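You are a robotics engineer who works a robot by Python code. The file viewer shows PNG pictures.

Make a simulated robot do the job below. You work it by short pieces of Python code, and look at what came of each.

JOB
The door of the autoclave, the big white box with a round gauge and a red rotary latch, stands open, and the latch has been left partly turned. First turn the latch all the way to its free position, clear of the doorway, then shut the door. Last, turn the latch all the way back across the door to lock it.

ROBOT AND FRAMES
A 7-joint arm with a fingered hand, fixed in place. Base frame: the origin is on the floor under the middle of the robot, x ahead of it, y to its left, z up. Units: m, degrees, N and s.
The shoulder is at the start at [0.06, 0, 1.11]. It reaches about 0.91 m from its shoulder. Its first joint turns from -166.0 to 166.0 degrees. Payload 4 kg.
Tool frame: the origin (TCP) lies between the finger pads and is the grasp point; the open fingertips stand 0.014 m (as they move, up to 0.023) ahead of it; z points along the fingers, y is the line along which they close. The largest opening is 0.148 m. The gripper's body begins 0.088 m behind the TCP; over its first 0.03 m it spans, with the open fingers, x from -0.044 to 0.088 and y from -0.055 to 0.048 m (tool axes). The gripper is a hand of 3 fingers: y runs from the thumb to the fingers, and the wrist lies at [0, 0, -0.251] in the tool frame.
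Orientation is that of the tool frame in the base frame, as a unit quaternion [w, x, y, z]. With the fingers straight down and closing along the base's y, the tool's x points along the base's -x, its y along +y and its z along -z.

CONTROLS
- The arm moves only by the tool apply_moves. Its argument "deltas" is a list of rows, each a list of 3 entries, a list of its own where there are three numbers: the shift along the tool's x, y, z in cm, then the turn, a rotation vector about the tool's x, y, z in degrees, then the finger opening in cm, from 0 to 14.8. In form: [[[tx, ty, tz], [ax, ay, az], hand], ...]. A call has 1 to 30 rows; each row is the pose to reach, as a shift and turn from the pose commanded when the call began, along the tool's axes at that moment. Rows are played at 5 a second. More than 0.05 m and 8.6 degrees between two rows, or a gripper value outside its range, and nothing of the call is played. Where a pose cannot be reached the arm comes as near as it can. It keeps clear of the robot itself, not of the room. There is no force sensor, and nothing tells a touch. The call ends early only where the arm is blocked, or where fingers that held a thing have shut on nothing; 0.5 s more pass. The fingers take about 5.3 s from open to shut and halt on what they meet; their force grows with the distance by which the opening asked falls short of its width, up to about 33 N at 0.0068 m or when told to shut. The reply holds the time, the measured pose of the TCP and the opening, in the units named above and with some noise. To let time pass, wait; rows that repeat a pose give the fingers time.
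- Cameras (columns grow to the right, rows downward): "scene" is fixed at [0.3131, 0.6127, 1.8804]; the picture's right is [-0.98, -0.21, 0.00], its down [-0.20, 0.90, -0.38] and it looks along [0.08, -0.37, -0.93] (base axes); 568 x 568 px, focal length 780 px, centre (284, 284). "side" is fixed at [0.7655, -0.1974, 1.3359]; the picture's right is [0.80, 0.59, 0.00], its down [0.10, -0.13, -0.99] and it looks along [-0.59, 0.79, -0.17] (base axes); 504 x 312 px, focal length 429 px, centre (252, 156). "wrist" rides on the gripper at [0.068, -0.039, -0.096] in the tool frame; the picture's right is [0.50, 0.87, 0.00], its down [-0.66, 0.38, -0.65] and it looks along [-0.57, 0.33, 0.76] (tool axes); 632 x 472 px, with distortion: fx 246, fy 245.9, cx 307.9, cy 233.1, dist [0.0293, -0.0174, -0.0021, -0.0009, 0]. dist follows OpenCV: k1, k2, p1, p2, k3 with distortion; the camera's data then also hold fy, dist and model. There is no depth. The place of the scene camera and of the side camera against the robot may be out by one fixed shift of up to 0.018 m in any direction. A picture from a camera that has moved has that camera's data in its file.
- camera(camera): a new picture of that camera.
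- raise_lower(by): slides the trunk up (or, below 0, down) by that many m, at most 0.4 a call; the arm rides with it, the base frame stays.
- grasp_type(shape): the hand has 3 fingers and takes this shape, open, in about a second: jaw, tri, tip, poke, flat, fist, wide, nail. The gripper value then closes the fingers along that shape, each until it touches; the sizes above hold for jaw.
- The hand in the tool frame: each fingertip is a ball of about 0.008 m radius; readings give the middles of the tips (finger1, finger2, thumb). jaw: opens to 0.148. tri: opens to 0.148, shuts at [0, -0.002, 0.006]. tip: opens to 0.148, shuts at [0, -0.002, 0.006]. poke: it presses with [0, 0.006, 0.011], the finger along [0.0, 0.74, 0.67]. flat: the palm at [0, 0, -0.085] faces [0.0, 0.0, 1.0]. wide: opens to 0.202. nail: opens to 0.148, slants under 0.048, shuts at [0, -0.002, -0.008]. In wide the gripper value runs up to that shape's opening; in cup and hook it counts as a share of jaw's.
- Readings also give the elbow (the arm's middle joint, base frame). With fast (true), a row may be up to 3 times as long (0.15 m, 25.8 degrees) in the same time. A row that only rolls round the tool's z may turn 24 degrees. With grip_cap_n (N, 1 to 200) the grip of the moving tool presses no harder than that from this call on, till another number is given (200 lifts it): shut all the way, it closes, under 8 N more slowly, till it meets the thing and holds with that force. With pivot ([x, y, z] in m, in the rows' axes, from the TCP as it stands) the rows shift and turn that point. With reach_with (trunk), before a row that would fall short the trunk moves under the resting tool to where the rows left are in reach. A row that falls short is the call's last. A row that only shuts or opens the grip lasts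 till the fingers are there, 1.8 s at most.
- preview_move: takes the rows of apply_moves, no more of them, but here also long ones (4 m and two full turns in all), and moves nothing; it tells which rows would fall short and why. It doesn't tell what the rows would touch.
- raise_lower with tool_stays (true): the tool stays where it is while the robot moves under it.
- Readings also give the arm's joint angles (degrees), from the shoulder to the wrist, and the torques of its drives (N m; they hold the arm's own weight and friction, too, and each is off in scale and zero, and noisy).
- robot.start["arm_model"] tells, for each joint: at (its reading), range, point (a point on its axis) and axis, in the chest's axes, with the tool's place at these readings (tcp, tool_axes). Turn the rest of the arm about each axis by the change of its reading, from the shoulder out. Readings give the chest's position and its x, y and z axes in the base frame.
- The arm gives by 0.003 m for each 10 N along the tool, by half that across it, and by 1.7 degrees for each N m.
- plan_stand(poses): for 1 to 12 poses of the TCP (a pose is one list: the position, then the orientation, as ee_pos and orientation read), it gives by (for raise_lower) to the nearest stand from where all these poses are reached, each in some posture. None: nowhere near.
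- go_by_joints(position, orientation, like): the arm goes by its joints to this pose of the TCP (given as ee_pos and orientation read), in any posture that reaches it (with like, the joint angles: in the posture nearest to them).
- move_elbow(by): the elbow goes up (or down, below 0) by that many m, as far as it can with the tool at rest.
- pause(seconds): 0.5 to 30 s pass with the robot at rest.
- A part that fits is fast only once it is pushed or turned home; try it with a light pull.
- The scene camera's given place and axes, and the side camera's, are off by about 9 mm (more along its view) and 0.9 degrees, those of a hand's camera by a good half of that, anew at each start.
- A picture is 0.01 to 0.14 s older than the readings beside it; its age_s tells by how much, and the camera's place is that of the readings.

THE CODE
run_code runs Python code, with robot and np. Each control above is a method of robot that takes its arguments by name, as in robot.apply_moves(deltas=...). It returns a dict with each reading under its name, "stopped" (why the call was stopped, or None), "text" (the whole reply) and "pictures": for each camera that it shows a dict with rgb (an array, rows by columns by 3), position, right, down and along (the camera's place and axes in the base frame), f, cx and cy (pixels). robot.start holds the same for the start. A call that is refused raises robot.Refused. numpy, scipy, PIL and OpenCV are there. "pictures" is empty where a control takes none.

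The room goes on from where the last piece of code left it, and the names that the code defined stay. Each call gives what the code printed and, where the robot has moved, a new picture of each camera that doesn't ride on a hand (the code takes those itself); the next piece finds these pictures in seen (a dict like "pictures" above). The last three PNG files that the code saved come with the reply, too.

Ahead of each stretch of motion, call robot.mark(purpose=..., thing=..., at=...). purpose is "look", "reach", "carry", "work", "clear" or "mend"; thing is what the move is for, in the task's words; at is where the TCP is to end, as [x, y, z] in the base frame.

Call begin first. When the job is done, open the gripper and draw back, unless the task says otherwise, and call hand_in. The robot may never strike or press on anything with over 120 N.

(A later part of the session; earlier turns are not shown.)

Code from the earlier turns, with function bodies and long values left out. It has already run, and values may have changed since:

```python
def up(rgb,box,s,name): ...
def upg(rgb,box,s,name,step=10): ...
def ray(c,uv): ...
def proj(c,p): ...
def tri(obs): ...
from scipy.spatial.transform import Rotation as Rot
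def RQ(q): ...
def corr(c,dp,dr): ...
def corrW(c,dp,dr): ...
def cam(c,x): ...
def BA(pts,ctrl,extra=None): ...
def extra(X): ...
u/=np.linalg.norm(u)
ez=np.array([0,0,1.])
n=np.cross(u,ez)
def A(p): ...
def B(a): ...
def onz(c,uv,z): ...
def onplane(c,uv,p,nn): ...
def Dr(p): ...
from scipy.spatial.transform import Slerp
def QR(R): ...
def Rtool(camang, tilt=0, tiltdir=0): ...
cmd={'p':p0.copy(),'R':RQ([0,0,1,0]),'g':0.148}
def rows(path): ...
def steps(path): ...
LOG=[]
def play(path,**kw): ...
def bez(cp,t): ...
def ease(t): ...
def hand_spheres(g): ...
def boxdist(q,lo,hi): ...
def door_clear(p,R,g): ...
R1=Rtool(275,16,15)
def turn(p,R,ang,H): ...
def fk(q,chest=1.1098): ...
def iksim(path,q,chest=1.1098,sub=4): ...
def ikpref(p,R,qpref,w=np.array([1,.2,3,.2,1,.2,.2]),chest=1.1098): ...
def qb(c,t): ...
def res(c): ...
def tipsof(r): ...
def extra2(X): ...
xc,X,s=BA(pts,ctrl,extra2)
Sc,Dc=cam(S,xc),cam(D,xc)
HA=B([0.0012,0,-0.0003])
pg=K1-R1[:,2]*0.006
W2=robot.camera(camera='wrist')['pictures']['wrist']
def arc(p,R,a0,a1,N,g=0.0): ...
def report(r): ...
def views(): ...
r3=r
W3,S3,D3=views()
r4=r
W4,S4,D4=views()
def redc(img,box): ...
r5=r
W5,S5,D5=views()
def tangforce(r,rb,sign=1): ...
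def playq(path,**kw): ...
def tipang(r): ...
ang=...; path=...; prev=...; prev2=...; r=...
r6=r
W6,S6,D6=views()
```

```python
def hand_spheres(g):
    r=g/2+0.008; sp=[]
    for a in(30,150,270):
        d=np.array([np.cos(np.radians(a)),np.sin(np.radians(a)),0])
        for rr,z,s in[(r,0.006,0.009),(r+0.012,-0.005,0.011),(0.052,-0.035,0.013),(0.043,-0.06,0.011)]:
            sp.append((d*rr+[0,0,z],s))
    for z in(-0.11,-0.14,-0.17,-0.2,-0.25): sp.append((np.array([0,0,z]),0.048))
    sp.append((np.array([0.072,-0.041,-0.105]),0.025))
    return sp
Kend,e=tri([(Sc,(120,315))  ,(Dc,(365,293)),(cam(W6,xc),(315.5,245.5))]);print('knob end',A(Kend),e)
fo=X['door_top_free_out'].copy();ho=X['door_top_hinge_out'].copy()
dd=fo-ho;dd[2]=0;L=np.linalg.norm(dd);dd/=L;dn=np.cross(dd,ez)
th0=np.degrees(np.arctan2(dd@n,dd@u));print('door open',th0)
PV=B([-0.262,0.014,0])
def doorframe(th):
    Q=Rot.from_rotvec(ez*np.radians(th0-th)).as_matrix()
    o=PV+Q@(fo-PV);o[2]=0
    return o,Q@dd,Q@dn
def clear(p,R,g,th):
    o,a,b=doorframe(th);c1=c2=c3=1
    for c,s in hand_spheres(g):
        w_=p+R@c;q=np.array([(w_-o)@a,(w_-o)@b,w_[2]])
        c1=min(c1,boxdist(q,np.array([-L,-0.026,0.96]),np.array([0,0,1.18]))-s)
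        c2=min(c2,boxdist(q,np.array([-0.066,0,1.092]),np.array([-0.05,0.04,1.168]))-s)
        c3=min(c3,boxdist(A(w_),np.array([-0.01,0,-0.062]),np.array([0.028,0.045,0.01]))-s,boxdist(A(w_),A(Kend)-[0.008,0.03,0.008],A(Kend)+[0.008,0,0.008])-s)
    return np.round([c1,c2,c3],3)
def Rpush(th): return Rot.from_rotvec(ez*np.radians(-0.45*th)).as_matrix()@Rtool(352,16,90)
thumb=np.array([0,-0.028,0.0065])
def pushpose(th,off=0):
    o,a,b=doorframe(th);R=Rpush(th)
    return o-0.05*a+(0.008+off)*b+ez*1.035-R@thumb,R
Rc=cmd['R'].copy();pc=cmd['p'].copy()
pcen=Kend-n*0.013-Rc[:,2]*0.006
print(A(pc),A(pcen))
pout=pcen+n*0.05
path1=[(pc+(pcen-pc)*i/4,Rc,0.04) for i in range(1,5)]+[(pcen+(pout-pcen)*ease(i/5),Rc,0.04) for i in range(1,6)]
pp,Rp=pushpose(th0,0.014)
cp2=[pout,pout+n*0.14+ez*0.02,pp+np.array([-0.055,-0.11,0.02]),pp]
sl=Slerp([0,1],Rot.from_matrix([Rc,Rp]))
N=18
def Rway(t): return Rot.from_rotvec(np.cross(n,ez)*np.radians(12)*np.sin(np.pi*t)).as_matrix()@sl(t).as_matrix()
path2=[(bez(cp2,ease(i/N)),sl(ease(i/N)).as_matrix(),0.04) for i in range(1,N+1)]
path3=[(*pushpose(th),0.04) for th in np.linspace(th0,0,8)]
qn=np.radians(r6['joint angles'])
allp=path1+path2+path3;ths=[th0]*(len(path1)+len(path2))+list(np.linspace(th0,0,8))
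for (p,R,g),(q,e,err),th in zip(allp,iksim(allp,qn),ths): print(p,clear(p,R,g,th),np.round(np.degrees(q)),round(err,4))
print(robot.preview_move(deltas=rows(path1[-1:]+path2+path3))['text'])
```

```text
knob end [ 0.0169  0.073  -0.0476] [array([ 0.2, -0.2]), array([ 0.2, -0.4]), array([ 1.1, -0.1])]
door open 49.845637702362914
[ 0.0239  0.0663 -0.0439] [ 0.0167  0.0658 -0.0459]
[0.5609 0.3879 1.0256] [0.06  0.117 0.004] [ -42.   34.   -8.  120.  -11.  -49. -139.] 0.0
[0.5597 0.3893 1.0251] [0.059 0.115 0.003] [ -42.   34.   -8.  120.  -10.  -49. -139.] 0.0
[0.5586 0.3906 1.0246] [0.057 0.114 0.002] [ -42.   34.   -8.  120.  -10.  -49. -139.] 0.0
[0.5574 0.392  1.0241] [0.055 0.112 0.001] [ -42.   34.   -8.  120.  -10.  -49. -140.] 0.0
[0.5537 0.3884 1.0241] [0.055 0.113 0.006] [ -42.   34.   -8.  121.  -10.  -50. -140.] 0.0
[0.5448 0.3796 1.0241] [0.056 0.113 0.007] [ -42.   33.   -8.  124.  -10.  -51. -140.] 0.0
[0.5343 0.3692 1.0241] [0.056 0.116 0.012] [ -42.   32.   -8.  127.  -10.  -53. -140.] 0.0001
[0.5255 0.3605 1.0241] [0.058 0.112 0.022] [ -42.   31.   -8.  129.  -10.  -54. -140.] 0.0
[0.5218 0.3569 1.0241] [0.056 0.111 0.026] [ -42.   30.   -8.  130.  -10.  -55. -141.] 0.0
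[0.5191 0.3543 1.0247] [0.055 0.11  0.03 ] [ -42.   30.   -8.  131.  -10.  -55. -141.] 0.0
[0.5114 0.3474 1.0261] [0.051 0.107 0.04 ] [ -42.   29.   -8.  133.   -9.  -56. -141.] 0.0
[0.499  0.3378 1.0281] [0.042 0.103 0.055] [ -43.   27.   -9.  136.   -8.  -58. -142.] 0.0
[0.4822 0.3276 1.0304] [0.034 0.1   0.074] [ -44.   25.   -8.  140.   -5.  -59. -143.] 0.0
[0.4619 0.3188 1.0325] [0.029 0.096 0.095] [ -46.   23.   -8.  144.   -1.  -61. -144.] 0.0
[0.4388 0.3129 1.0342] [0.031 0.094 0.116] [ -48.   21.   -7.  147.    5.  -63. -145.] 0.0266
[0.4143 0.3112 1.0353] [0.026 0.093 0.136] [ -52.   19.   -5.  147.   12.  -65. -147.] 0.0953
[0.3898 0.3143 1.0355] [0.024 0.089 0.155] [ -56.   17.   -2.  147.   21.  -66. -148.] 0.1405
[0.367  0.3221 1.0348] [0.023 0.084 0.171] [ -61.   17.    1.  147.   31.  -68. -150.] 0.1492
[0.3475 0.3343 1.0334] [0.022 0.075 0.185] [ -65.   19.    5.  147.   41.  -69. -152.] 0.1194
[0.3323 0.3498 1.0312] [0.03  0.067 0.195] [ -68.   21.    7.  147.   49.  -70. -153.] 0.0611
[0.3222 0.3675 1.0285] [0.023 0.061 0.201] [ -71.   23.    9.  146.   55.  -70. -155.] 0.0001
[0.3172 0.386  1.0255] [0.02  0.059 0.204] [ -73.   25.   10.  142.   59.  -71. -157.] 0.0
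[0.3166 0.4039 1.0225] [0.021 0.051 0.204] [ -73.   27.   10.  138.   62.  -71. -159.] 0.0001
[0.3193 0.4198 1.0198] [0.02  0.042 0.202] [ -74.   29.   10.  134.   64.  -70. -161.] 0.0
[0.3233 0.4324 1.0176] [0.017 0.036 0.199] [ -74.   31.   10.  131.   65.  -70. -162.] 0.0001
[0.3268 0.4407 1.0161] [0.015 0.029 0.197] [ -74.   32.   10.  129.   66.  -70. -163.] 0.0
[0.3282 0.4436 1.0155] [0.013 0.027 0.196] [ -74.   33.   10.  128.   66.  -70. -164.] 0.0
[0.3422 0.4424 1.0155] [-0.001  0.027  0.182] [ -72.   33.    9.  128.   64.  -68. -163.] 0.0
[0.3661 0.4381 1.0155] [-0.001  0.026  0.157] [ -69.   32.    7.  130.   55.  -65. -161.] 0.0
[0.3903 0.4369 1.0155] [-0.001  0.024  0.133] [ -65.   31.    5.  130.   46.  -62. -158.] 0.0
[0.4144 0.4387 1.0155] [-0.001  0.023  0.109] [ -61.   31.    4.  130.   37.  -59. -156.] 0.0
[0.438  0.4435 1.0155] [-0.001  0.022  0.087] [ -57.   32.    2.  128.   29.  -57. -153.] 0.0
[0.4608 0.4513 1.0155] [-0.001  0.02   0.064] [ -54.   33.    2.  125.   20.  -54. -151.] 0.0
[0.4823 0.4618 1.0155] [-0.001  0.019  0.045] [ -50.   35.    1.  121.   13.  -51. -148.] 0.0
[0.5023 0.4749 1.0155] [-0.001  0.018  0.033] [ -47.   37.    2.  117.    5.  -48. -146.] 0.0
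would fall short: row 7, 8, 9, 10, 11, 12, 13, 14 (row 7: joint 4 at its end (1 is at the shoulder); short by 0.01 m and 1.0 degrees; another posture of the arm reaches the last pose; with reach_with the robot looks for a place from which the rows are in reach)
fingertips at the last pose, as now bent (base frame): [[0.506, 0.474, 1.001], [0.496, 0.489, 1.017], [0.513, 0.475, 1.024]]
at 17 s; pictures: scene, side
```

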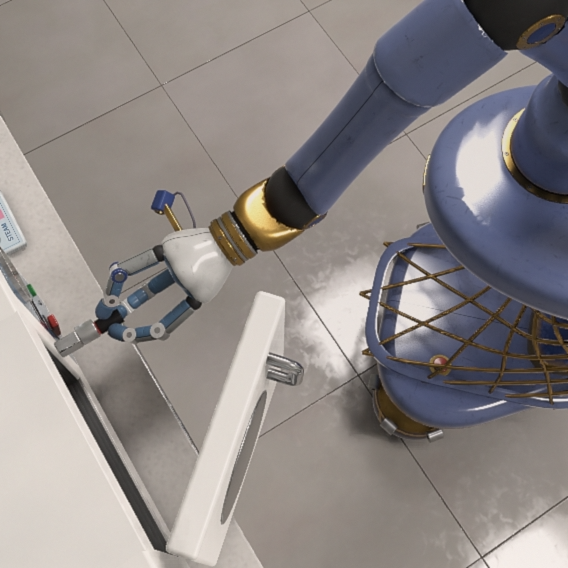

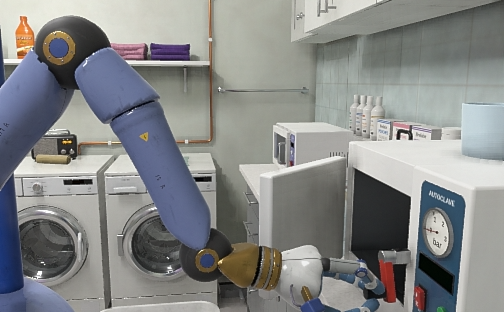

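```python
def Rpush(th): return Rot.from_rotvec(ez*np.radians(-0.45*th)).as_matrix()@Rtool(352-0.16*th,16+0.16*th,90)
def pushpose(th,off=0):
    o,a,b=doorframe(th);R=Rpush(th)
    return o-0.045*a+(0.008+off)*b+ez*1.03-R@thumb,R
pp,Rp=pushpose(th0,0.012)
sl=Slerp([0,1],Rot.from_matrix([Rc,Rp]))
cp2=[pout,pout+n*0.14+ez*0.0,pp+np.array([-0.06,-0.105,0.0]),pp]
def Rway(t):
    R=sl(t).as_matrix();a=np.cross(ez,R[:,2]);a/=np.linalg.norm(a)
    return Rot.from_rotvec(a*np.radians(15)*np.sin(np.pi*t)).as_matrix()@R
N=18
path2=[(bez(cp2,ease(i/N)),Rway(ease(i/N)),0.04) for i in range(1,N+1)]
path3=[(*pushpose(th),0.04) for th in np.linspace(th0,0,8)]
allp=path1+path2+path3
for (p,R,g),(q,e,err),th in zip(allp,iksim(allp,qn),ths): print(p,clear(p,R,g,th),np.round(np.degrees(q)),round(err,4))
print(robot.preview_move(deltas=rows(path1[-1:]+path2+path3))['text'])
print(steps(path1+path2))
```

```text
[0.5609 0.3879 1.0256] [0.06  0.117 0.004] [ -42.   34.   -8.  120.  -11.  -49. -139.] 0.0
[0.5597 0.3893 1.0251] [0.059 0.115 0.003] [ -42.   34.   -8.  120.  -10.  -49. -139.] 0.0
[0.5586 0.3906 1.0246] [0.057 0.114 0.002] [ -42.   34.   -8.  120.  -10.  -49. -139.] 0.0
[0.5574 0.392  1.0241] [0.055 0.112 0.001] [ -42.   34.   -8.  120.  -10.  -49. -140.] 0.0
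[0.5537 0.3884 1.0241] [0.055 0.113 0.006] [ -42.   34.   -8.  121.  -10.  -50. -140.] 0.0
[0.5448 0.3796 1.0241] [0.056 0.113 0.007] [ -42.   33.   -8.  124.  -10.  -51. -140.] 0.0
[0.5343 0.3692 1.0241] [0.056 0.116 0.012] [ -42.   32.   -8.  127.  -10.  -53. -140.] 0.0001
[0.5255 0.3605 1.0241] [0.058 0.112 0.022] [ -42.   31.   -8.  129.  -10.  -54. -140.] 0.0
[0.5218 0.3569 1.0241] [0.056 0.111 0.026] [ -42.   30.   -8.  130.  -10.  -55. -141.] 0.0
[0.5191 0.3543 1.0241] [0.055 0.11  0.029] [ -42.   29.   -8.  131.  -10.  -55. -140.] 0.0
[0.5114 0.3474 1.0241] [0.051 0.108 0.038] [ -42.   28.   -8.  133.  -10.  -53. -140.] 0.0
[0.4989 0.3378 1.024 ] [0.043 0.104 0.053] [ -43.   25.   -8.  135.   -8.  -51. -141.] 0.0
[0.482  0.3277 1.0237] [0.034 0.1   0.071] [ -44.   22.   -8.  138.   -6.  -48. -141.] 0.0
[0.4613 0.3189 1.0233] [0.028 0.096 0.091] [ -46.   18.   -8.  141.   -2.  -44. -142.] 0.0
[0.4379 0.3132 1.0226] [0.028 0.093 0.111] [ -49.   14.   -8.  144.    5.  -40. -144.] 0.0
[0.4129 0.3115 1.0217] [0.024 0.091 0.131] [ -53.   11.   -7.  146.   15.  -36. -148.] 0.0001
[0.3879 0.3146 1.0206] [0.022 0.088 0.149] [ -58.    8.   -6.  147.   27.  -34. -154.] 0.0107
[0.3647 0.3225 1.0195] [0.021 0.081 0.166] [ -63.    7.   -5.  147.   40.  -34. -159.] 0.0151
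[0.3447 0.3345 1.0183] [0.023 0.074 0.181] [ -67.    8.   -2.  147.   51.  -37. -163.] 0.0001
[0.3293 0.3498 1.0173] [0.031 0.069 0.191] [ -71.   10.   -0.  145.   59.  -40. -164.] 0.0
[0.3192 0.3671 1.0164] [0.022 0.066 0.198] [ -74.   13.    2.  142.   65.  -44. -164.] 0.0
[0.3144 0.3851 1.0157] [0.018 0.063 0.202] [ -76.   17.    3.  139.   68.  -48. -163.] 0.0
[0.3143 0.4025 1.0152] [0.018 0.061 0.202] [ -77.   20.    3.  136.   70.  -51. -163.] 0.0
[0.3173 0.4178 1.015 ] [0.017 0.05  0.2  ] [ -78.   23.    3.  133.   71.  -54. -162.] 0.0
[0.3218 0.4299 1.0148] [0.015 0.041 0.197] [ -78.   25.    3.  130.   72.  -55. -161.] 0.0
[0.3257 0.4378 1.0148] [0.012 0.035 0.194] [ -79.   27.    3.  128.   72.  -56. -161.] 0.0
[0.3273 0.4406 1.0148] [0.011 0.033 0.193] [ -79.   27.    3.  127.   72.  -56. -161.] 0.0
[0.3392 0.4395 1.0148] [-0.001  0.033  0.181] [ -77.   27.    2.  127.   70.  -55. -161.] 0.0
[0.3639 0.4348 1.0142] [-0.001  0.032  0.156] [ -74.   27.    0.  129.   60.  -53. -157.] 0.0
[0.389  0.4332 1.0135] [-0.001  0.031  0.13 ] [ -70.   28.   -2.  130.   49.  -52. -154.] 0.0
[0.414  0.4348 1.0129] [-0.001  0.03   0.105] [ -66.   29.   -3.  130.   39.  -51. -151.] 0.0
[0.4386 0.4395 1.0123] [-0.001  0.028  0.083] [ -62.   30.   -4.  128.   29.  -50. -148.] 0.0
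[0.4623 0.4473 1.0117] [-0.001  0.027  0.06 ] [ -58.   32.   -4.  125.   19.  -49. -145.] 0.0
[0.4848 0.4579 1.0111] [-0.001  0.026  0.04 ] [ -55.   35.   -5.  121.   11.  -49. -143.] 0.0
[0.5058 0.4713 1.0105] [-0.001  0.025  0.029] [ -51.   38.   -4.  117.    3.  -48. -141.] 0.0001
would fall short: row 9, 10 (row 9: joint 4 at its end (1 is at the shoulder); short by 0.01 m and 1.0 degrees; another posture of the arm reaches the last pose; with reach_with the robot looks for a place from which the rows are in reach)
fingertips at the last pose, as now bent (base frame): [[0.509, 0.471, 0.996], [0.499, 0.486, 1.011], [0.517, 0.471, 1.019]]
(np.float64(0.025175937615220335), np.float64(3.698254450981834))
at 17 s; pictures: scene, side
```

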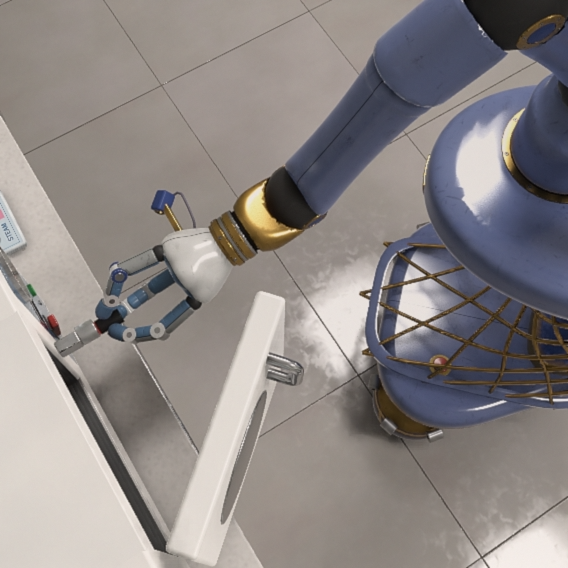

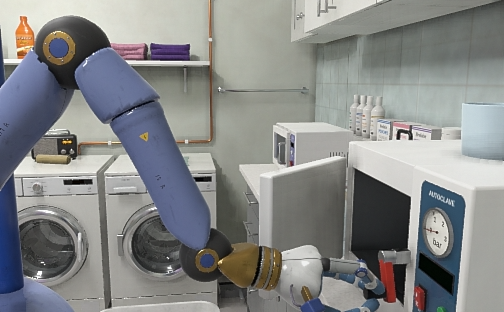

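```python
def Rpush(th): return Rot.from_rotvec(ez*np.radians(-0.45*th)).as_matrix()@Rtool(350-0.3*th,16+0.2*th,90)
pp,Rp=pushpose(th0,0.012)
sl=Slerp([0,1],Rot.from_matrix([Rc,Rp]))
path3=[(*pushpose(th),0.04) for th in np.linspace(th0,0,8)]
def mk2(pb,zb,N=18):
    cp2=[pout,pout+n*0.14+ez*zb,pp+np.array([-0.058,-0.105,zb]),pp]
    def Rway(t):
        R=sl(t).as_matrix();a=np.cross(ez,R[:,2]);a/=np.linalg.norm(a)
        return Rot.from_rotvec(a*np.radians(pb)*np.sin(np.pi*t)).as_matrix()@R
    return [(bez(cp2,ease(i/N)),Rway(ease(i/N)),0.04) for i in range(1,N+1)]
for pb,zb in[(18,0),(21,0),(18,0.03),(15,0.05),(21,0.03)]:
    p2=mk2(pb,zb);o=iksim(path1+p2+path3,qn);Q=np.degrees([a[0] for a in o])
    print(pb,zb,'j4',Q[:,3].max().round(),'j6',Q[:,5].max().round(),'j7',Q[:,6].min().round(),max(a[2] for a in o).round(4),np.min([clear(*w_,th0) for w_ in p2[:14]],axis=0),robot.preview_move(deltas=rows(path1[-1:]+p2+path3))['text'][:60])
```

```text
18 0 j4 145.0 j6 -28.0 j7 -166.0 0.0001 [0.017 0.052 0.029] every row is in reach
fingertips at the last pose, as now be
21 0 j4 143.0 j6 -22.0 j7 -172.0 0.0137 [0.017 0.051 0.029] every row is in reach
fingertips at the last pose, as now be
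18 0.03 j4 144.0 j6 -24.0 j7 -172.0 0.0568 [0.017 0.042 0.03 ] every row is in reach
fingertips at the last pose, as now be
15 0.05 j4 145.0 j6 -26.0 j7 -172.0 0.0369 [0.017 0.035 0.03 ] every row is in reach
fingertips at the last pose, as now be
21 0.03 j4 142.0 j6 -19.0 j7 -172.0 0.2073 [0.017 0.042 0.03 ] would fall short: row 12, 13, 14, 15, 16, 17, 18, 19, 20, 21
at 17 s; pictures: scene, side
```

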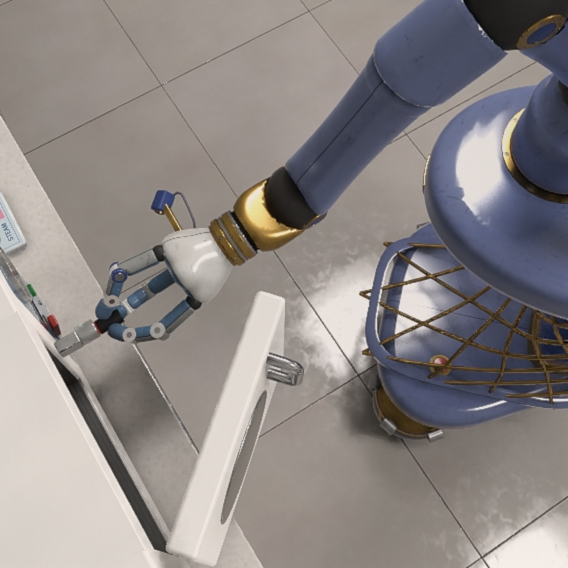

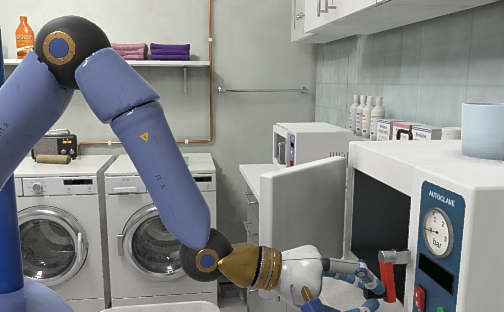

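```python
path2=mk2(18,0)
robot.mark(purpose='clear',thing='red rotary latch',at=list(map(float,pout)))
r=play(path1);r7=r
W7,S7,D7=views()
print(robot.preview_move(deltas=rows(path2+path3))['text'])
```

```text
t: 18.6
ee_pos: [0.5231, 0.3566, 1.0259]
orientation: [-0.596, 0.615, -0.509, 0.086]
opening: 0.039
shape: jaw
fingertips: [[0.0236, 0.014, 0.0054], [-0.0236, 0.0139, 0.0059], [-0.0002, -0.0277, 0.0054]]
joint angles: [-42.2, 29.9, -8.7, 130.0, -10.2, -54.6, -140.5]
joint torques: [-0.81, -12.42, -1.2, -3.94, -0.01, -1.11, -0.07]
elbow: [0.2104, 0.1312, 1.3836]
joints allow a turn about the tool's z of: [360.0, -140.0]
trunk travel left (down, up): [-0.545, 0.045]
chest position: [-0.0007, 0.0011, 1.1106]
chest axes: [[1.0, 0.0, 0.0001], [0.0, 1.0, 0.0], [-0.0001, 0.0, 1.0]]
stopped None err(u,n,z) mm [ 1.1 -0.7  1.8] rot err [ 0.    0.21 -0.06]
every row is in reach
fingertips at the last pose, as now bent (base frame): [[0.511, 0.465, 0.984], [0.491, 0.497, 1.014], [0.526, 0.468, 1.03]]
at 19 s; pictures: scene, side, w.png, a.png, b.png
```

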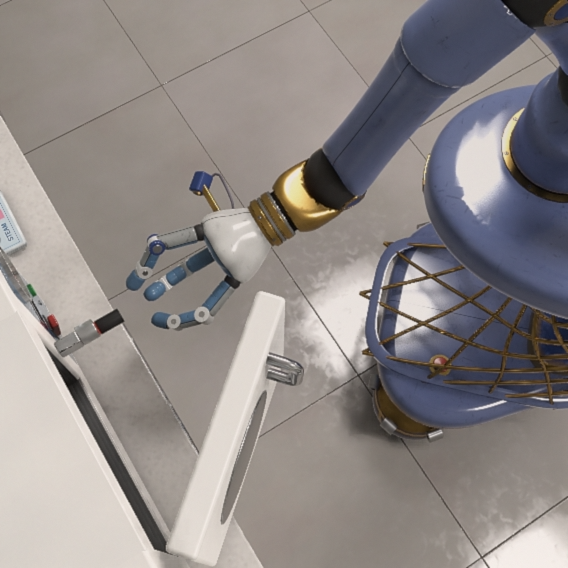

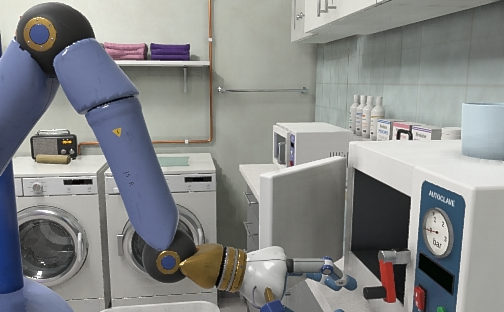

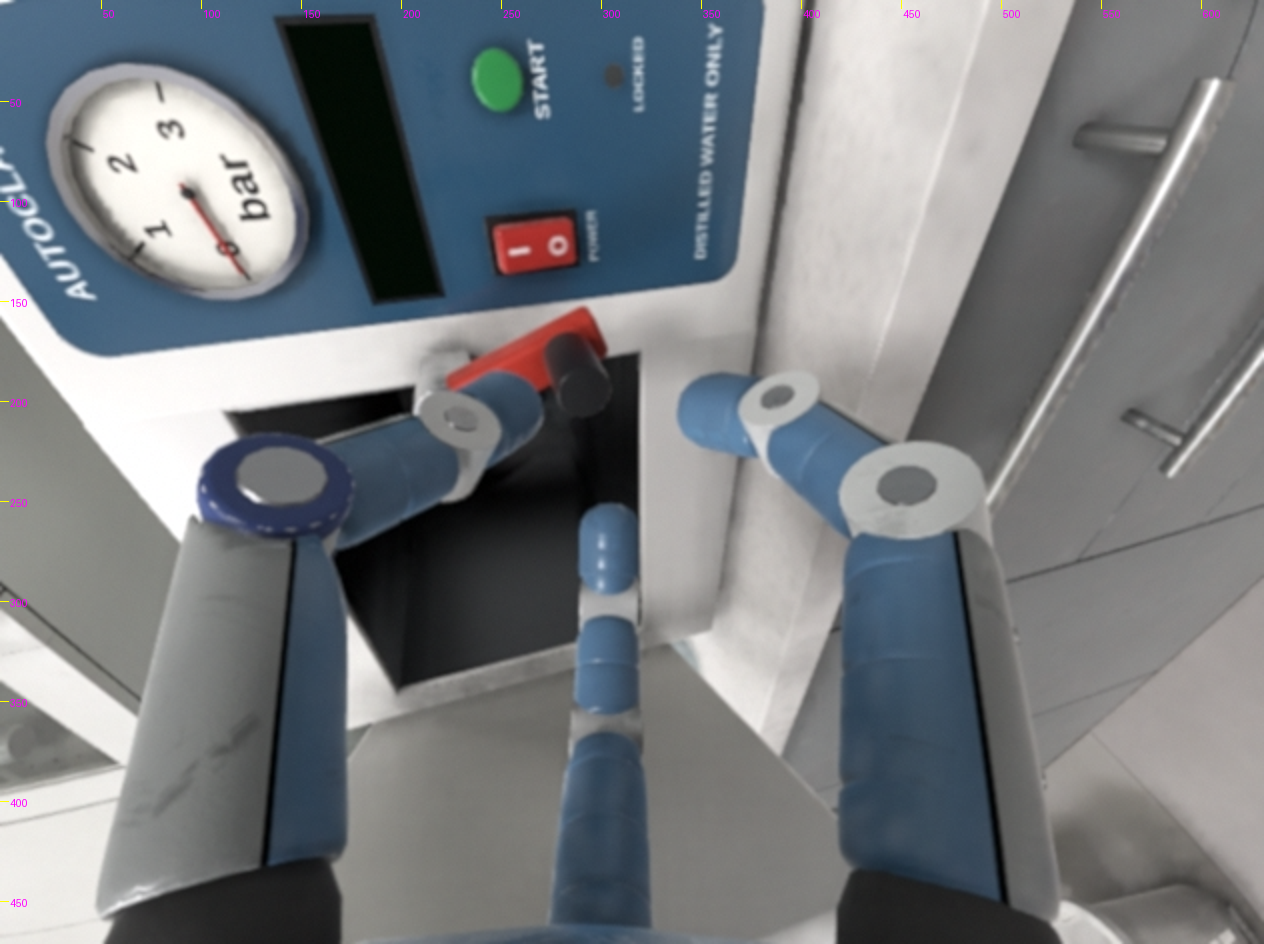

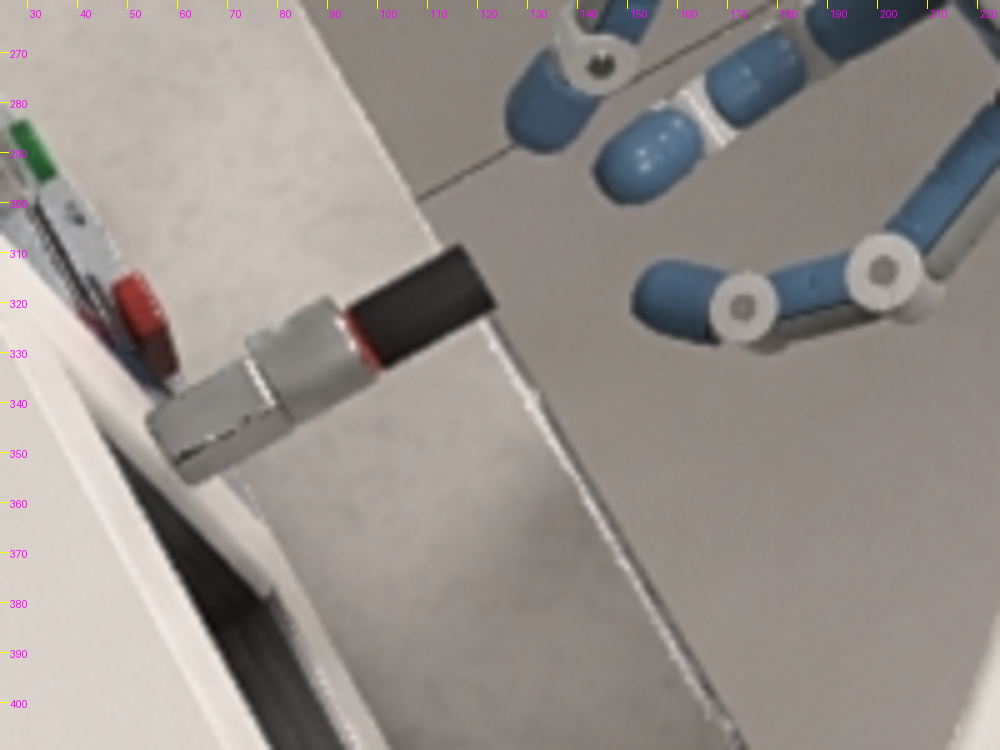

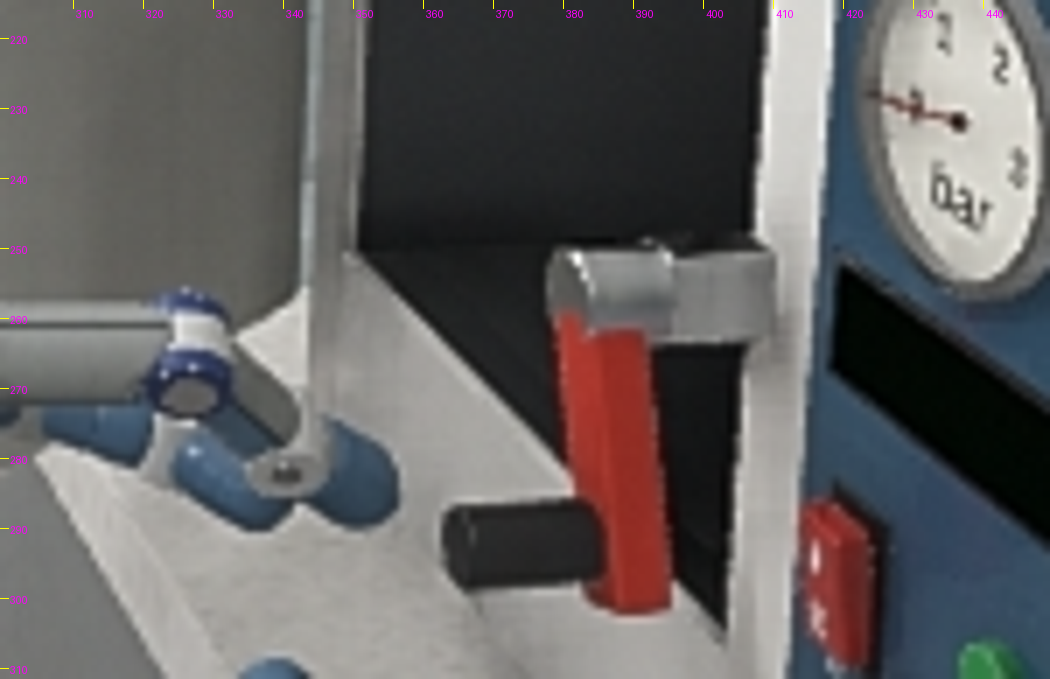

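```python
robot.mark(purpose='reach',thing='autoclave door',at=list(map(float,pp)))
r=play(path2);r8=r
if r['stopped'] is None and np.linalg.norm(np.array(r['ee_pos'])-pp)<0.005:
    N=24;path=[]
    s_pre=0.012/0.205*57.3
    for i in range(1,N+1):
        th=th0+s_pre+(4-th0-s_pre)*ease(i/N)
        path.append((*pushpose(min(th,th0),max(0,th-th0)/s_pre*0.012),0.04))
    robot.mark(purpose='work',thing='autoclave door',at=list(map(float,path[-1][0])))
    r=play(path);r9=r
W9,S9,D9=views()
upg(S9['rgb'],(20,290,260,568),4,'a.png')
```

```text
t: 22.6
ee_pos: [0.3277, 0.4459, 1.0192]
orientation: [0.527, -0.407, 0.744, -0.059]
opening: 0.039
shape: jaw
fingertips: [[0.0236, 0.014, 0.0054], [-0.0236, 0.0139, 0.0059], [-0.0002, -0.0277, 0.0054]]
joint angles: [-79.4, 25.9, 1.5, 125.9, 74.6, -53.1, -155.7]
joint torques: [-0.69, -12.21, -1.08, -3.77, -0.53, -1.0, -0.01]
elbow: [0.0943, 0.1776, 1.3992]
joints allow a turn about the tool's z of: [330.0, -10.0]
trunk travel left (down, up): [-0.545, 0.045]
chest position: [-0.0006, 0.0013, 1.1106]
chest axes: [[1.0, 0.0, 0.0], [0.0, 1.0, -0.0003], [0.0, 0.0003, 1.0]]
stopped None err(u,n,z) mm [-1.2 -2.1  0.9] rot err [-0.05 -0.04  0.11]
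t: 27.8
ee_pos: [0.4937, 0.4653, 1.0116]
orientation: [0.595, -0.577, 0.559, -0.034]
opening: 0.0398
shape: jaw
fingertips: [[0.0236, 0.014, 0.0054], [-0.0236, 0.0139, 0.0059], [-0.0002, -0.0277, 0.0054]]
joint angles: [-55.4, 36.0, -6.7, 119.2, 8.0, -47.9, -138.5]
joint torques: [-1.11, -14.69, -1.76, -4.0, -0.05, -1.06, -0.09]
elbow: [0.1932, 0.1858, 1.3606]
joints allow a turn about the tool's z of: [360.0, -160.0]
trunk travel left (down, up): [-0.545, 0.045]
chest position: [-0.0005, 0.0012, 1.1106]
chest axes: [[1.0, 0.0, 0.0], [0.0, 1.0, -0.0001], [0.0, 0.0001, 1.0]]
stopped None err(u,n,z) mm [-0.7 -0.7 -0.1] rot err [ 0.09  0.19 -0.15]
at 28 s; pictures: scene, side, w.png, b.png, a.png
```

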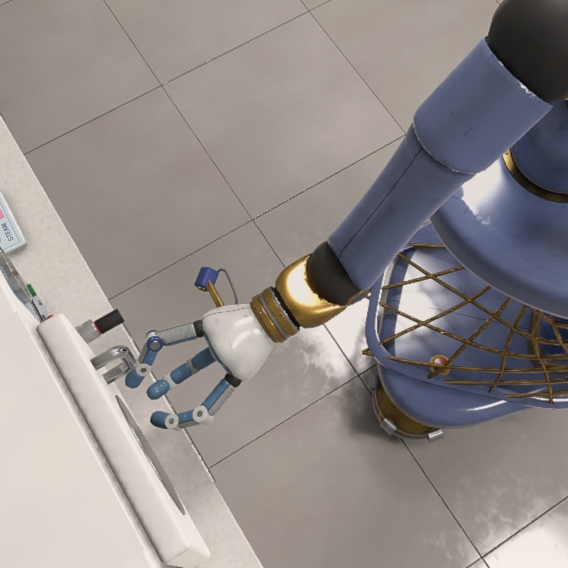

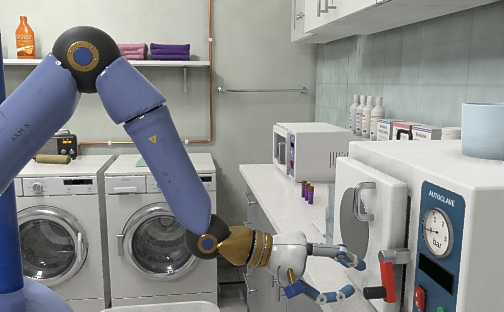

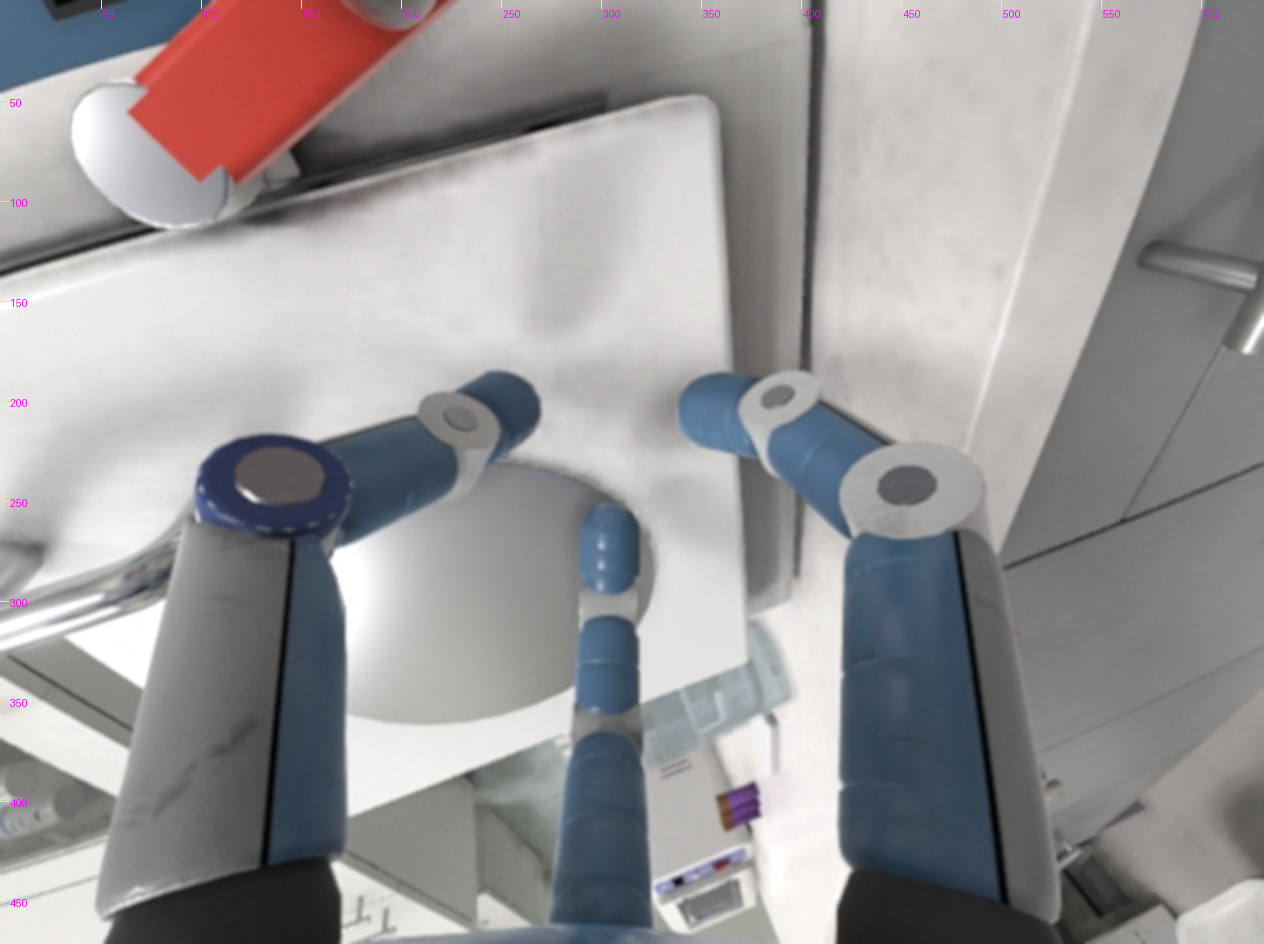

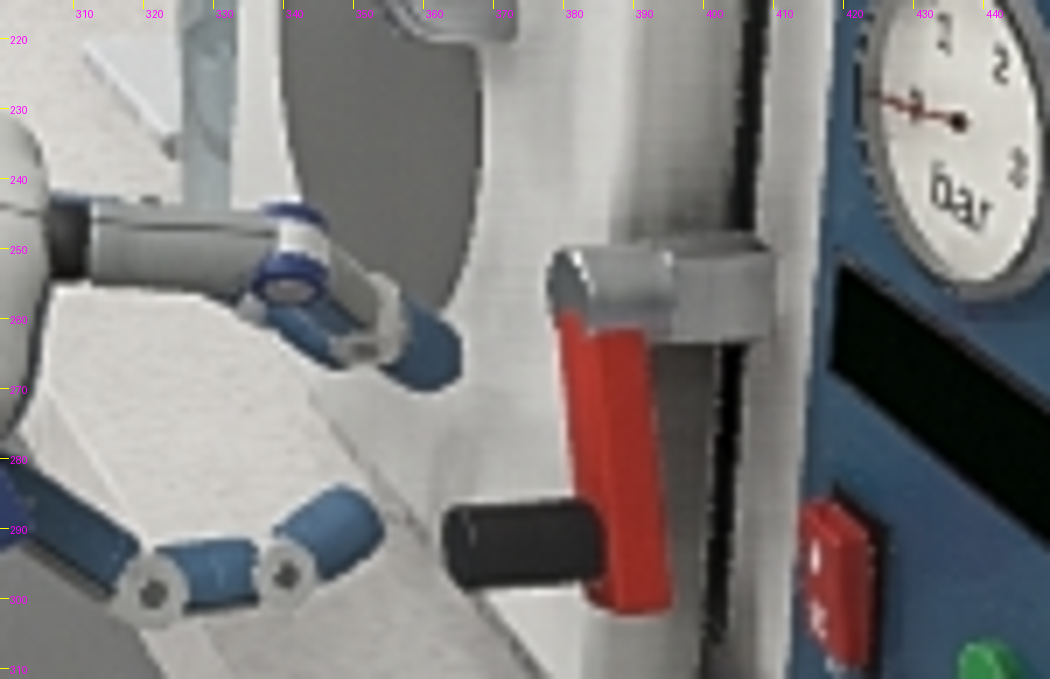

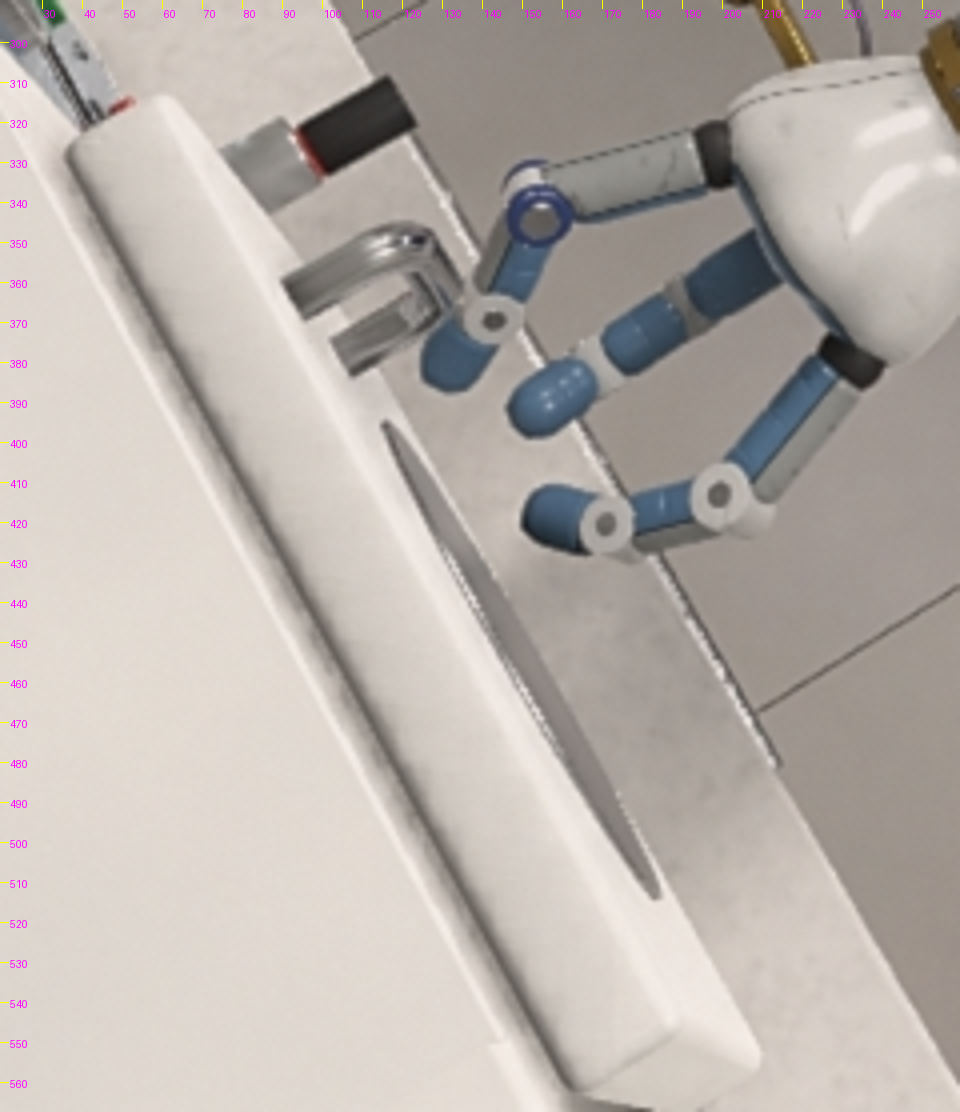

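```python
zt=1.1772
for nm,uv in[('free_in',(35.5,326.5)),('free_out',(61,311.5)),('hinge_in',(162,562.5)),('hinge_out',(189,545))]: print(nm,A(onz(Sc,uv,zt)))
print('bot hinge out',A(onz(Sc,(210,554),0.9617)))
W9c=cam(W9,xc)
for uv in[(360,60),(366,180),(372,280),(373.5,330)]: print('bottom edge',A(onz(W9c,uv,0.9617)))
print([A(t) for t in tipsof(r9)])
upg(D9['rgb'],(320,135,440,235),9,'b.png')
upg(S9['rgb'],(15,290,115,390),9,'a.png')
```

```text
free_in [-0.0134  0.0018  0.1072]
free_out [-0.0126  0.0284  0.1072]
hinge_in [-0.257   0.0016  0.1072]
hinge_out [-0.2569  0.0276  0.1072]
bot hinge out [-0.2572  0.027  -0.1083]
bottom edge [-0.0206  0.0239 -0.1083]
bottom edge [-0.084   0.0232 -0.1083]
bottom edge [-0.1825  0.0233 -0.1083]
bottom edge [-0.2736  0.0192 -0.1083]
[array([-0.0716,  0.0623, -0.0849]), array([-0.1069,  0.0516, -0.0555]), array([-0.0618,  0.0489, -0.0398])]
at 28 s; pictures: b.png, a.png
```

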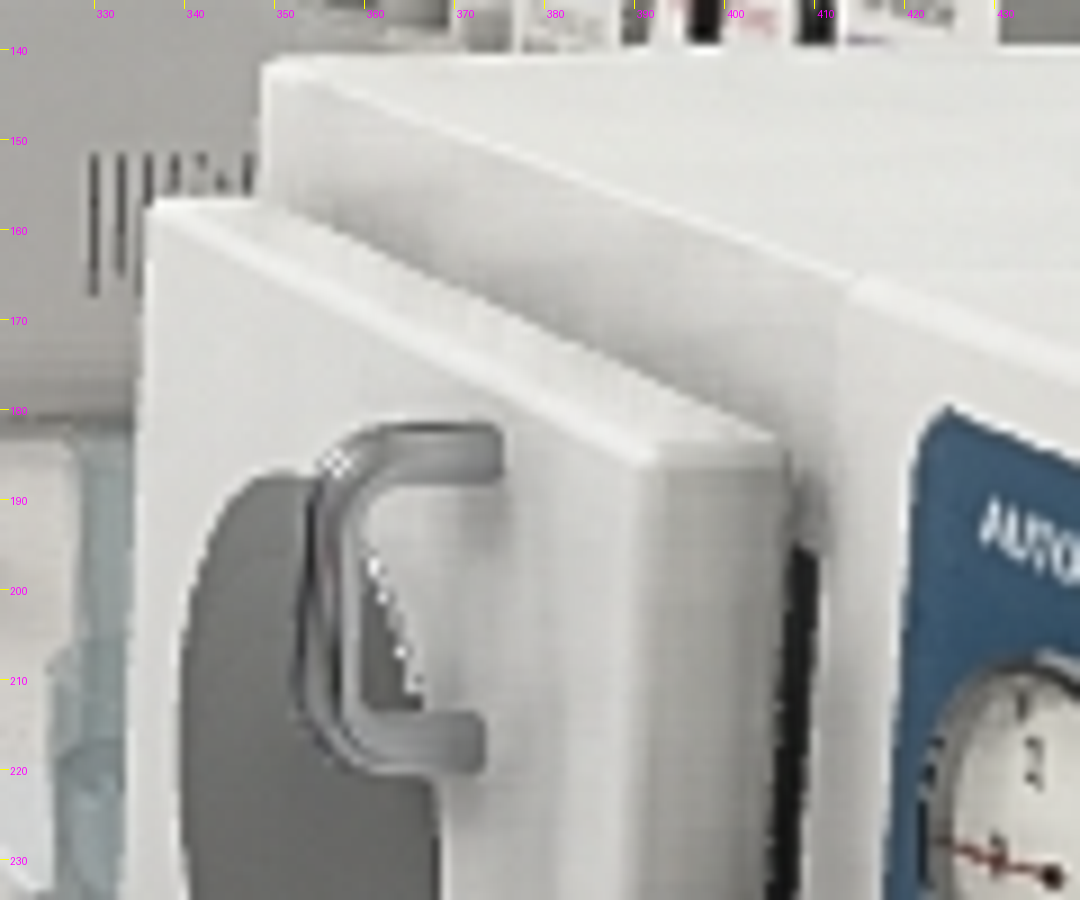

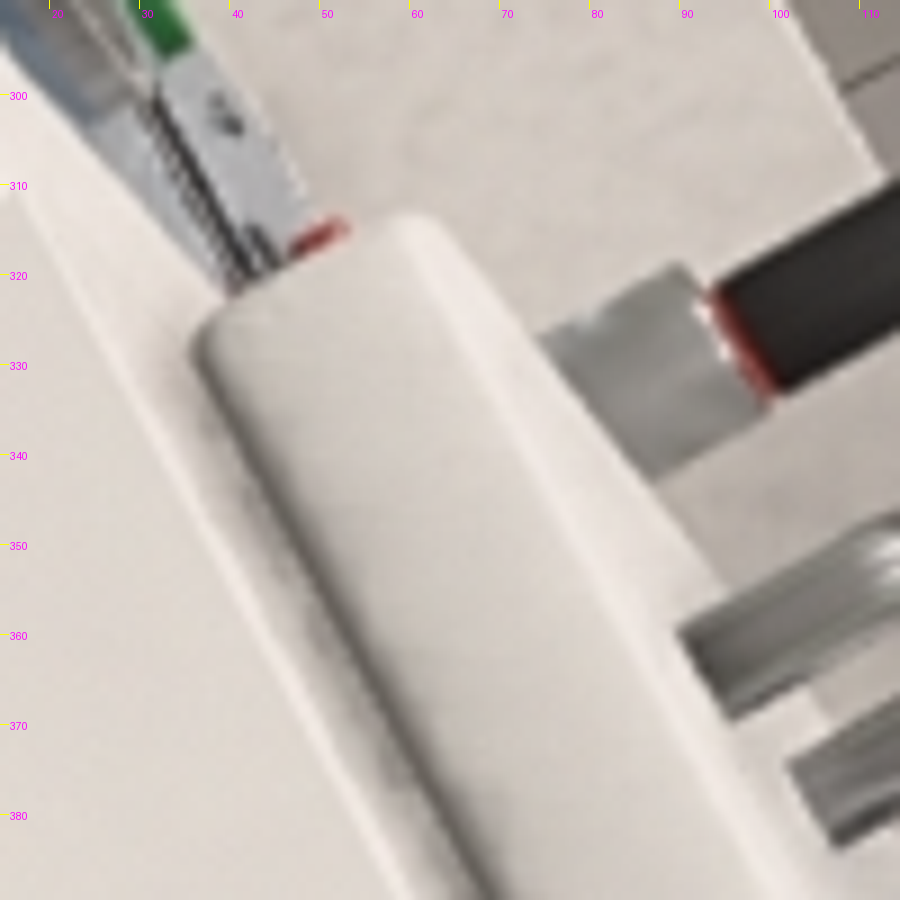

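```python
Kend2,e=tri([(Sc,(120,314.3)),(Dc,(365,292.8)),(cam(W7,xc),(291.5,195))]);print(A(Kend2),e)
print('hub',A(onplane(W9c,(77,78),B([0,0.0441,0]),n)))
HA=B([0.0007,0,-0.0004])
Ka=A(Kend2)
R2=Rtool(360,0,0)
pg2=B([Ka[0],0.0595+0.0055,Ka[2]])
pc=cmd['p'].copy();Rc=cmd['R'].copy()
sl=Slerp([0,1],Rot.from_matrix([Rc,R2]))
cp3=[pc,pc+n*0.035+u*0.025+ez*0.006,pg2+n*0.04-u*0.022,pg2]
N=14
path4=[(bez(cp3,ease(i/N)),sl(ease(i/(N-3))).as_matrix(),0.04) for i in range(1,N+1)]
def latchclear(p,R,g):
    ck=cb=1
    for c,s in hand_spheres(g):
        a=A(p+R@c)
        ck=min(ck,np.hypot(max(np.hypot(a[0]-Ka[0],a[2]-Ka[2])-0.008,0),max(a[1]-Ka[1],0))-s)
        cb=min(cb,boxdist(a,np.array([-0.01,0,-0.062]),np.array([0.028,0.045,0.01]))-s)
    return round(ck,4),round(cb,4)
t5=[(*turn(pg2,R2,-a,HA),0.016) for a in range(12,133,12)]
for (p,R,g),(q,e,err) in zip(path4+t5,iksim(path4+t5,np.radians(r9['joint angles']))): print(A(p),clear(p,R,g,0)[:2],latchclear(p,R,g),np.round(np.degrees(q)),round(err,4))
print(robot.preview_move(deltas=rows(path4+t5))['text'],steps(path4))
```

```text
[ 0.0173  0.0734 -0.0465] [array([ 0.1, -0.2]), array([ 0.1, -0.7]), array([ 1.5, -0.5])]
hub [-0.0024  0.0441 -0.0007]
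[-0.0784  0.0618 -0.0581] [0.015 0.029] (np.float64(0.0522), np.float64(0.0333)) [ -55.   36.   -7.  120.    7.  -49. -138.] 0.0
[-0.0751  0.0658 -0.0574] [0.02  0.032] (np.float64(0.0505), np.float64(0.0323)) [ -55.   36.   -7.  121.    6.  -51. -138.] 0.0
[-0.0697  0.0716 -0.0563] [0.026 0.038] (np.float64(0.0464), np.float64(0.0314)) [ -55.   36.   -7.  122.    5.  -54. -139.] 0.0
[-0.0621  0.0779 -0.0549] [0.033 0.042] (np.float64(0.0409), np.float64(0.0313)) [ -54.   37.   -8.  124.    4.  -58. -139.] 0.0
[-0.0526  0.0838 -0.0533] [0.039 0.047] (np.float64(0.0352), np.float64(0.0303)) [ -53.   38.   -9.  125.    2.  -63. -139.] 0.0001
[-0.0416  0.0884 -0.0517] [0.044 0.054] (np.float64(0.0296), np.float64(0.0291)) [ -52.   39.  -10.  126.    0.  -67. -139.] 0.0001
[-0.0299  0.0908 -0.0502] [0.048 0.062] (np.float64(0.0216), np.float64(0.0292)) [ -51.   40.  -11.  127.   -2.  -71. -139.] 0.0
[-0.0184  0.0906 -0.0489] [0.049 0.064] (np.float64(0.0148), np.float64(0.0295)) [ -50.   41.  -12.  126.   -4.  -75. -139.] 0.0
[-0.0077  0.0879 -0.0478] [0.046 0.065] (np.float64(0.0097), np.float64(0.0274)) [ -49.   43.  -13.  125.   -5.  -77. -139.] 0.0
[ 0.0014  0.0831 -0.0471] [0.042 0.066] (np.float64(0.007), np.float64(0.023)) [ -48.   44.  -13.  124.   -6.  -78. -139.] 0.0
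[ 0.0085  0.0771 -0.0467] [0.036 0.067] (np.float64(0.0076), np.float64(0.0171)) [ -47.   45.  -14.  122.   -7.  -78. -139.] 0.0
[ 0.0134  0.0712 -0.0465] [0.03  0.068] (np.float64(0.0092), np.float64(0.0112)) [ -47.   45.  -14.  121.   -8.  -77. -138.] 0.0
[ 0.0164  0.0667 -0.0465] [0.025 0.069] (np.float64(0.0105), np.float64(0.0068)) [ -46.   45.  -14.  120.   -8.  -76. -138.] 0.0001
[ 0.0173  0.065  -0.0465] [0.024 0.069] (np.float64(0.011), np.float64(0.005)) [ -46.   46.  -14.  119.   -8.  -76. -138.] 0.0
[ 0.0074  0.065  -0.0489] [0.024 0.059] (np.float64(-0.0075), np.float64(0.005)) [ -44.   45.  -10.  120.   -8.  -76. -129.] 0.0
[-0.0028  0.065  -0.0492] [0.024 0.049] (np.float64(-0.0072), np.float64(0.005)) [ -42.   45.   -6.  120.   -7.  -75. -120.] 0.0
[-0.0129  0.065  -0.0474] [0.024 0.039] (np.float64(-0.0075), np.float64(0.005)) [ -40.   44.   -2.  120.   -6.  -75. -111.] 0.0
[-0.0224  0.065  -0.0436] [0.024 0.031] (np.float64(-0.0038), np.float64(0.005)) [ -38.   44.    2.  121.   -5.  -74. -102.] 0.0
[-0.0309  0.065  -0.0378] [0.024 0.024] (np.float64(0.003), np.float64(0.0058)) [-36.  43.   6. 121.  -4. -74. -93.] 0.0
[-0.038   0.065  -0.0305] [0.024 0.02 ] (np.float64(0.0107), np.float64(0.0096)) [-33.  42.  10. 121.  -4. -73. -84.] 0.0
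[-0.0434  0.065  -0.0218] [0.024 0.013] (np.float64(0.0142), np.float64(0.0144)) [-31.  41.  14. 122.  -3. -72. -74.] 0.0
[-0.0468  0.065  -0.0121] [0.024 0.01 ] (np.float64(0.0172), np.float64(0.0177)) [-28.  40.  18. 122.  -3. -70. -65.] 0.0
[-0.0482  0.065  -0.002 ] [0.024 0.013] (np.float64(0.0223), np.float64(0.0207)) [-25.  39.  22. 122.  -2. -69. -55.] 0.0
[-0.0475  0.065   0.0082] [0.024 0.003] (np.float64(0.0285), np.float64(0.0233)) [-22.  38.  26. 123.  -2. -67. -45.] 0.0
[-0.0447  0.065   0.0181] [ 0.024 -0.007] (np.float64(0.0352), np.float64(0.0238)) [-18.  38.  30. 123.  -3. -66. -35.] 0.0
every row is in reach
fingertips at the last pose, as now bent (base frame): [[0.5, 0.46, 1.094], [0.532, 0.428, 1.109], [0.525, 0.434, 1.061]] (np.float64(0.01202743697331324), np.float64(2.7732789501657096))
at 28 s; pictures: scene, side
```

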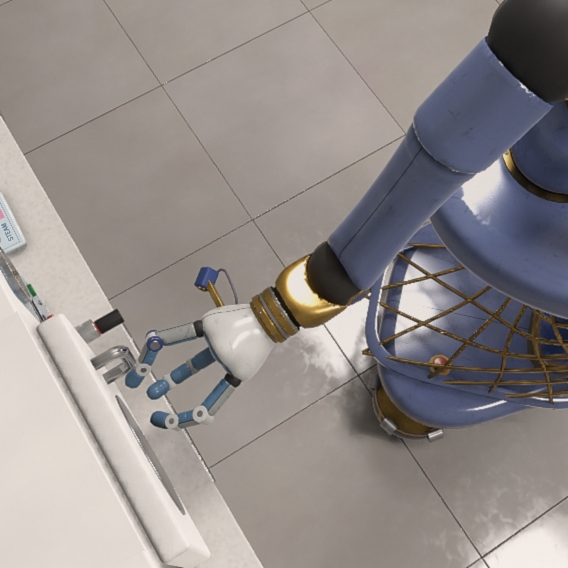

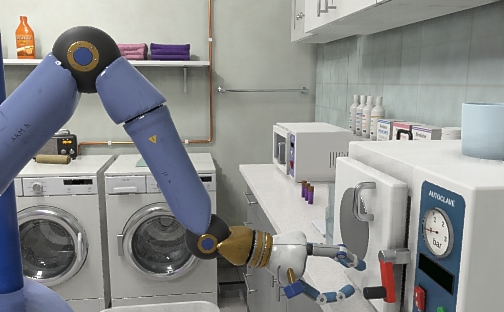

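```python
pg2=B([0.0170,0.0655,-0.0471])
cp3=[pc,pc+n*0.037+u*0.025+ez*0.006,pg2+n*0.043-u*0.018,pg2]
path4=[(bez(cp3,ease(i/N)),sl(ease(i/(N-3))).as_matrix(),0.04) for i in range(1,N+1)]
robot.mark(purpose='reach',thing='red rotary latch',at=list(map(float,pg2)))
r=play(path4+[(pg2,R2,0.0),(pg2,R2,0.0)],grip_cap_n=16);r10=r;report(r)
W10,S10,D10=views()
```

```text
t: 32.9
ee_pos: [0.5578, 0.3908, 1.022]
orientation: [0.701, -0.559, 0.431, -0.097]
opening: 0.0127
shape: jaw
fingertips: [[0.0103, 0.0065, 0.0059], [-0.0136, 0.0069, 0.0048], [0.0, -0.0147, 0.0055]]
joint angles: [-46.8, 45.8, -14.7, 119.7, -8.1, -76.3, -137.8]
joint torques: [-1.65, -14.05, -1.37, -2.96, -0.26, -0.97, -0.09]
elbow: [0.2493, 0.1878, 1.3185]
joints allow a turn about the tool's z of: [360.0, -120.0]
trunk travel left (down, up): [-0.545, 0.045]
chest position: [-0.0004, 0.0011, 1.1106]
chest axes: [[1.0, 0.0, -0.0002], [0.0, 1.0, -0.0001], [0.0002, 0.0001, 1.0]]
stopped None err(u,n,z) mm [ 0.9  0.8 -0.9] rot err [ 0.21  0.06 -0.08]
tips centre: angle below level 109.4 radius 0.0495 n 0.0609
at 33 s; pictures: scene, side, w.png, a.png, b.png
```

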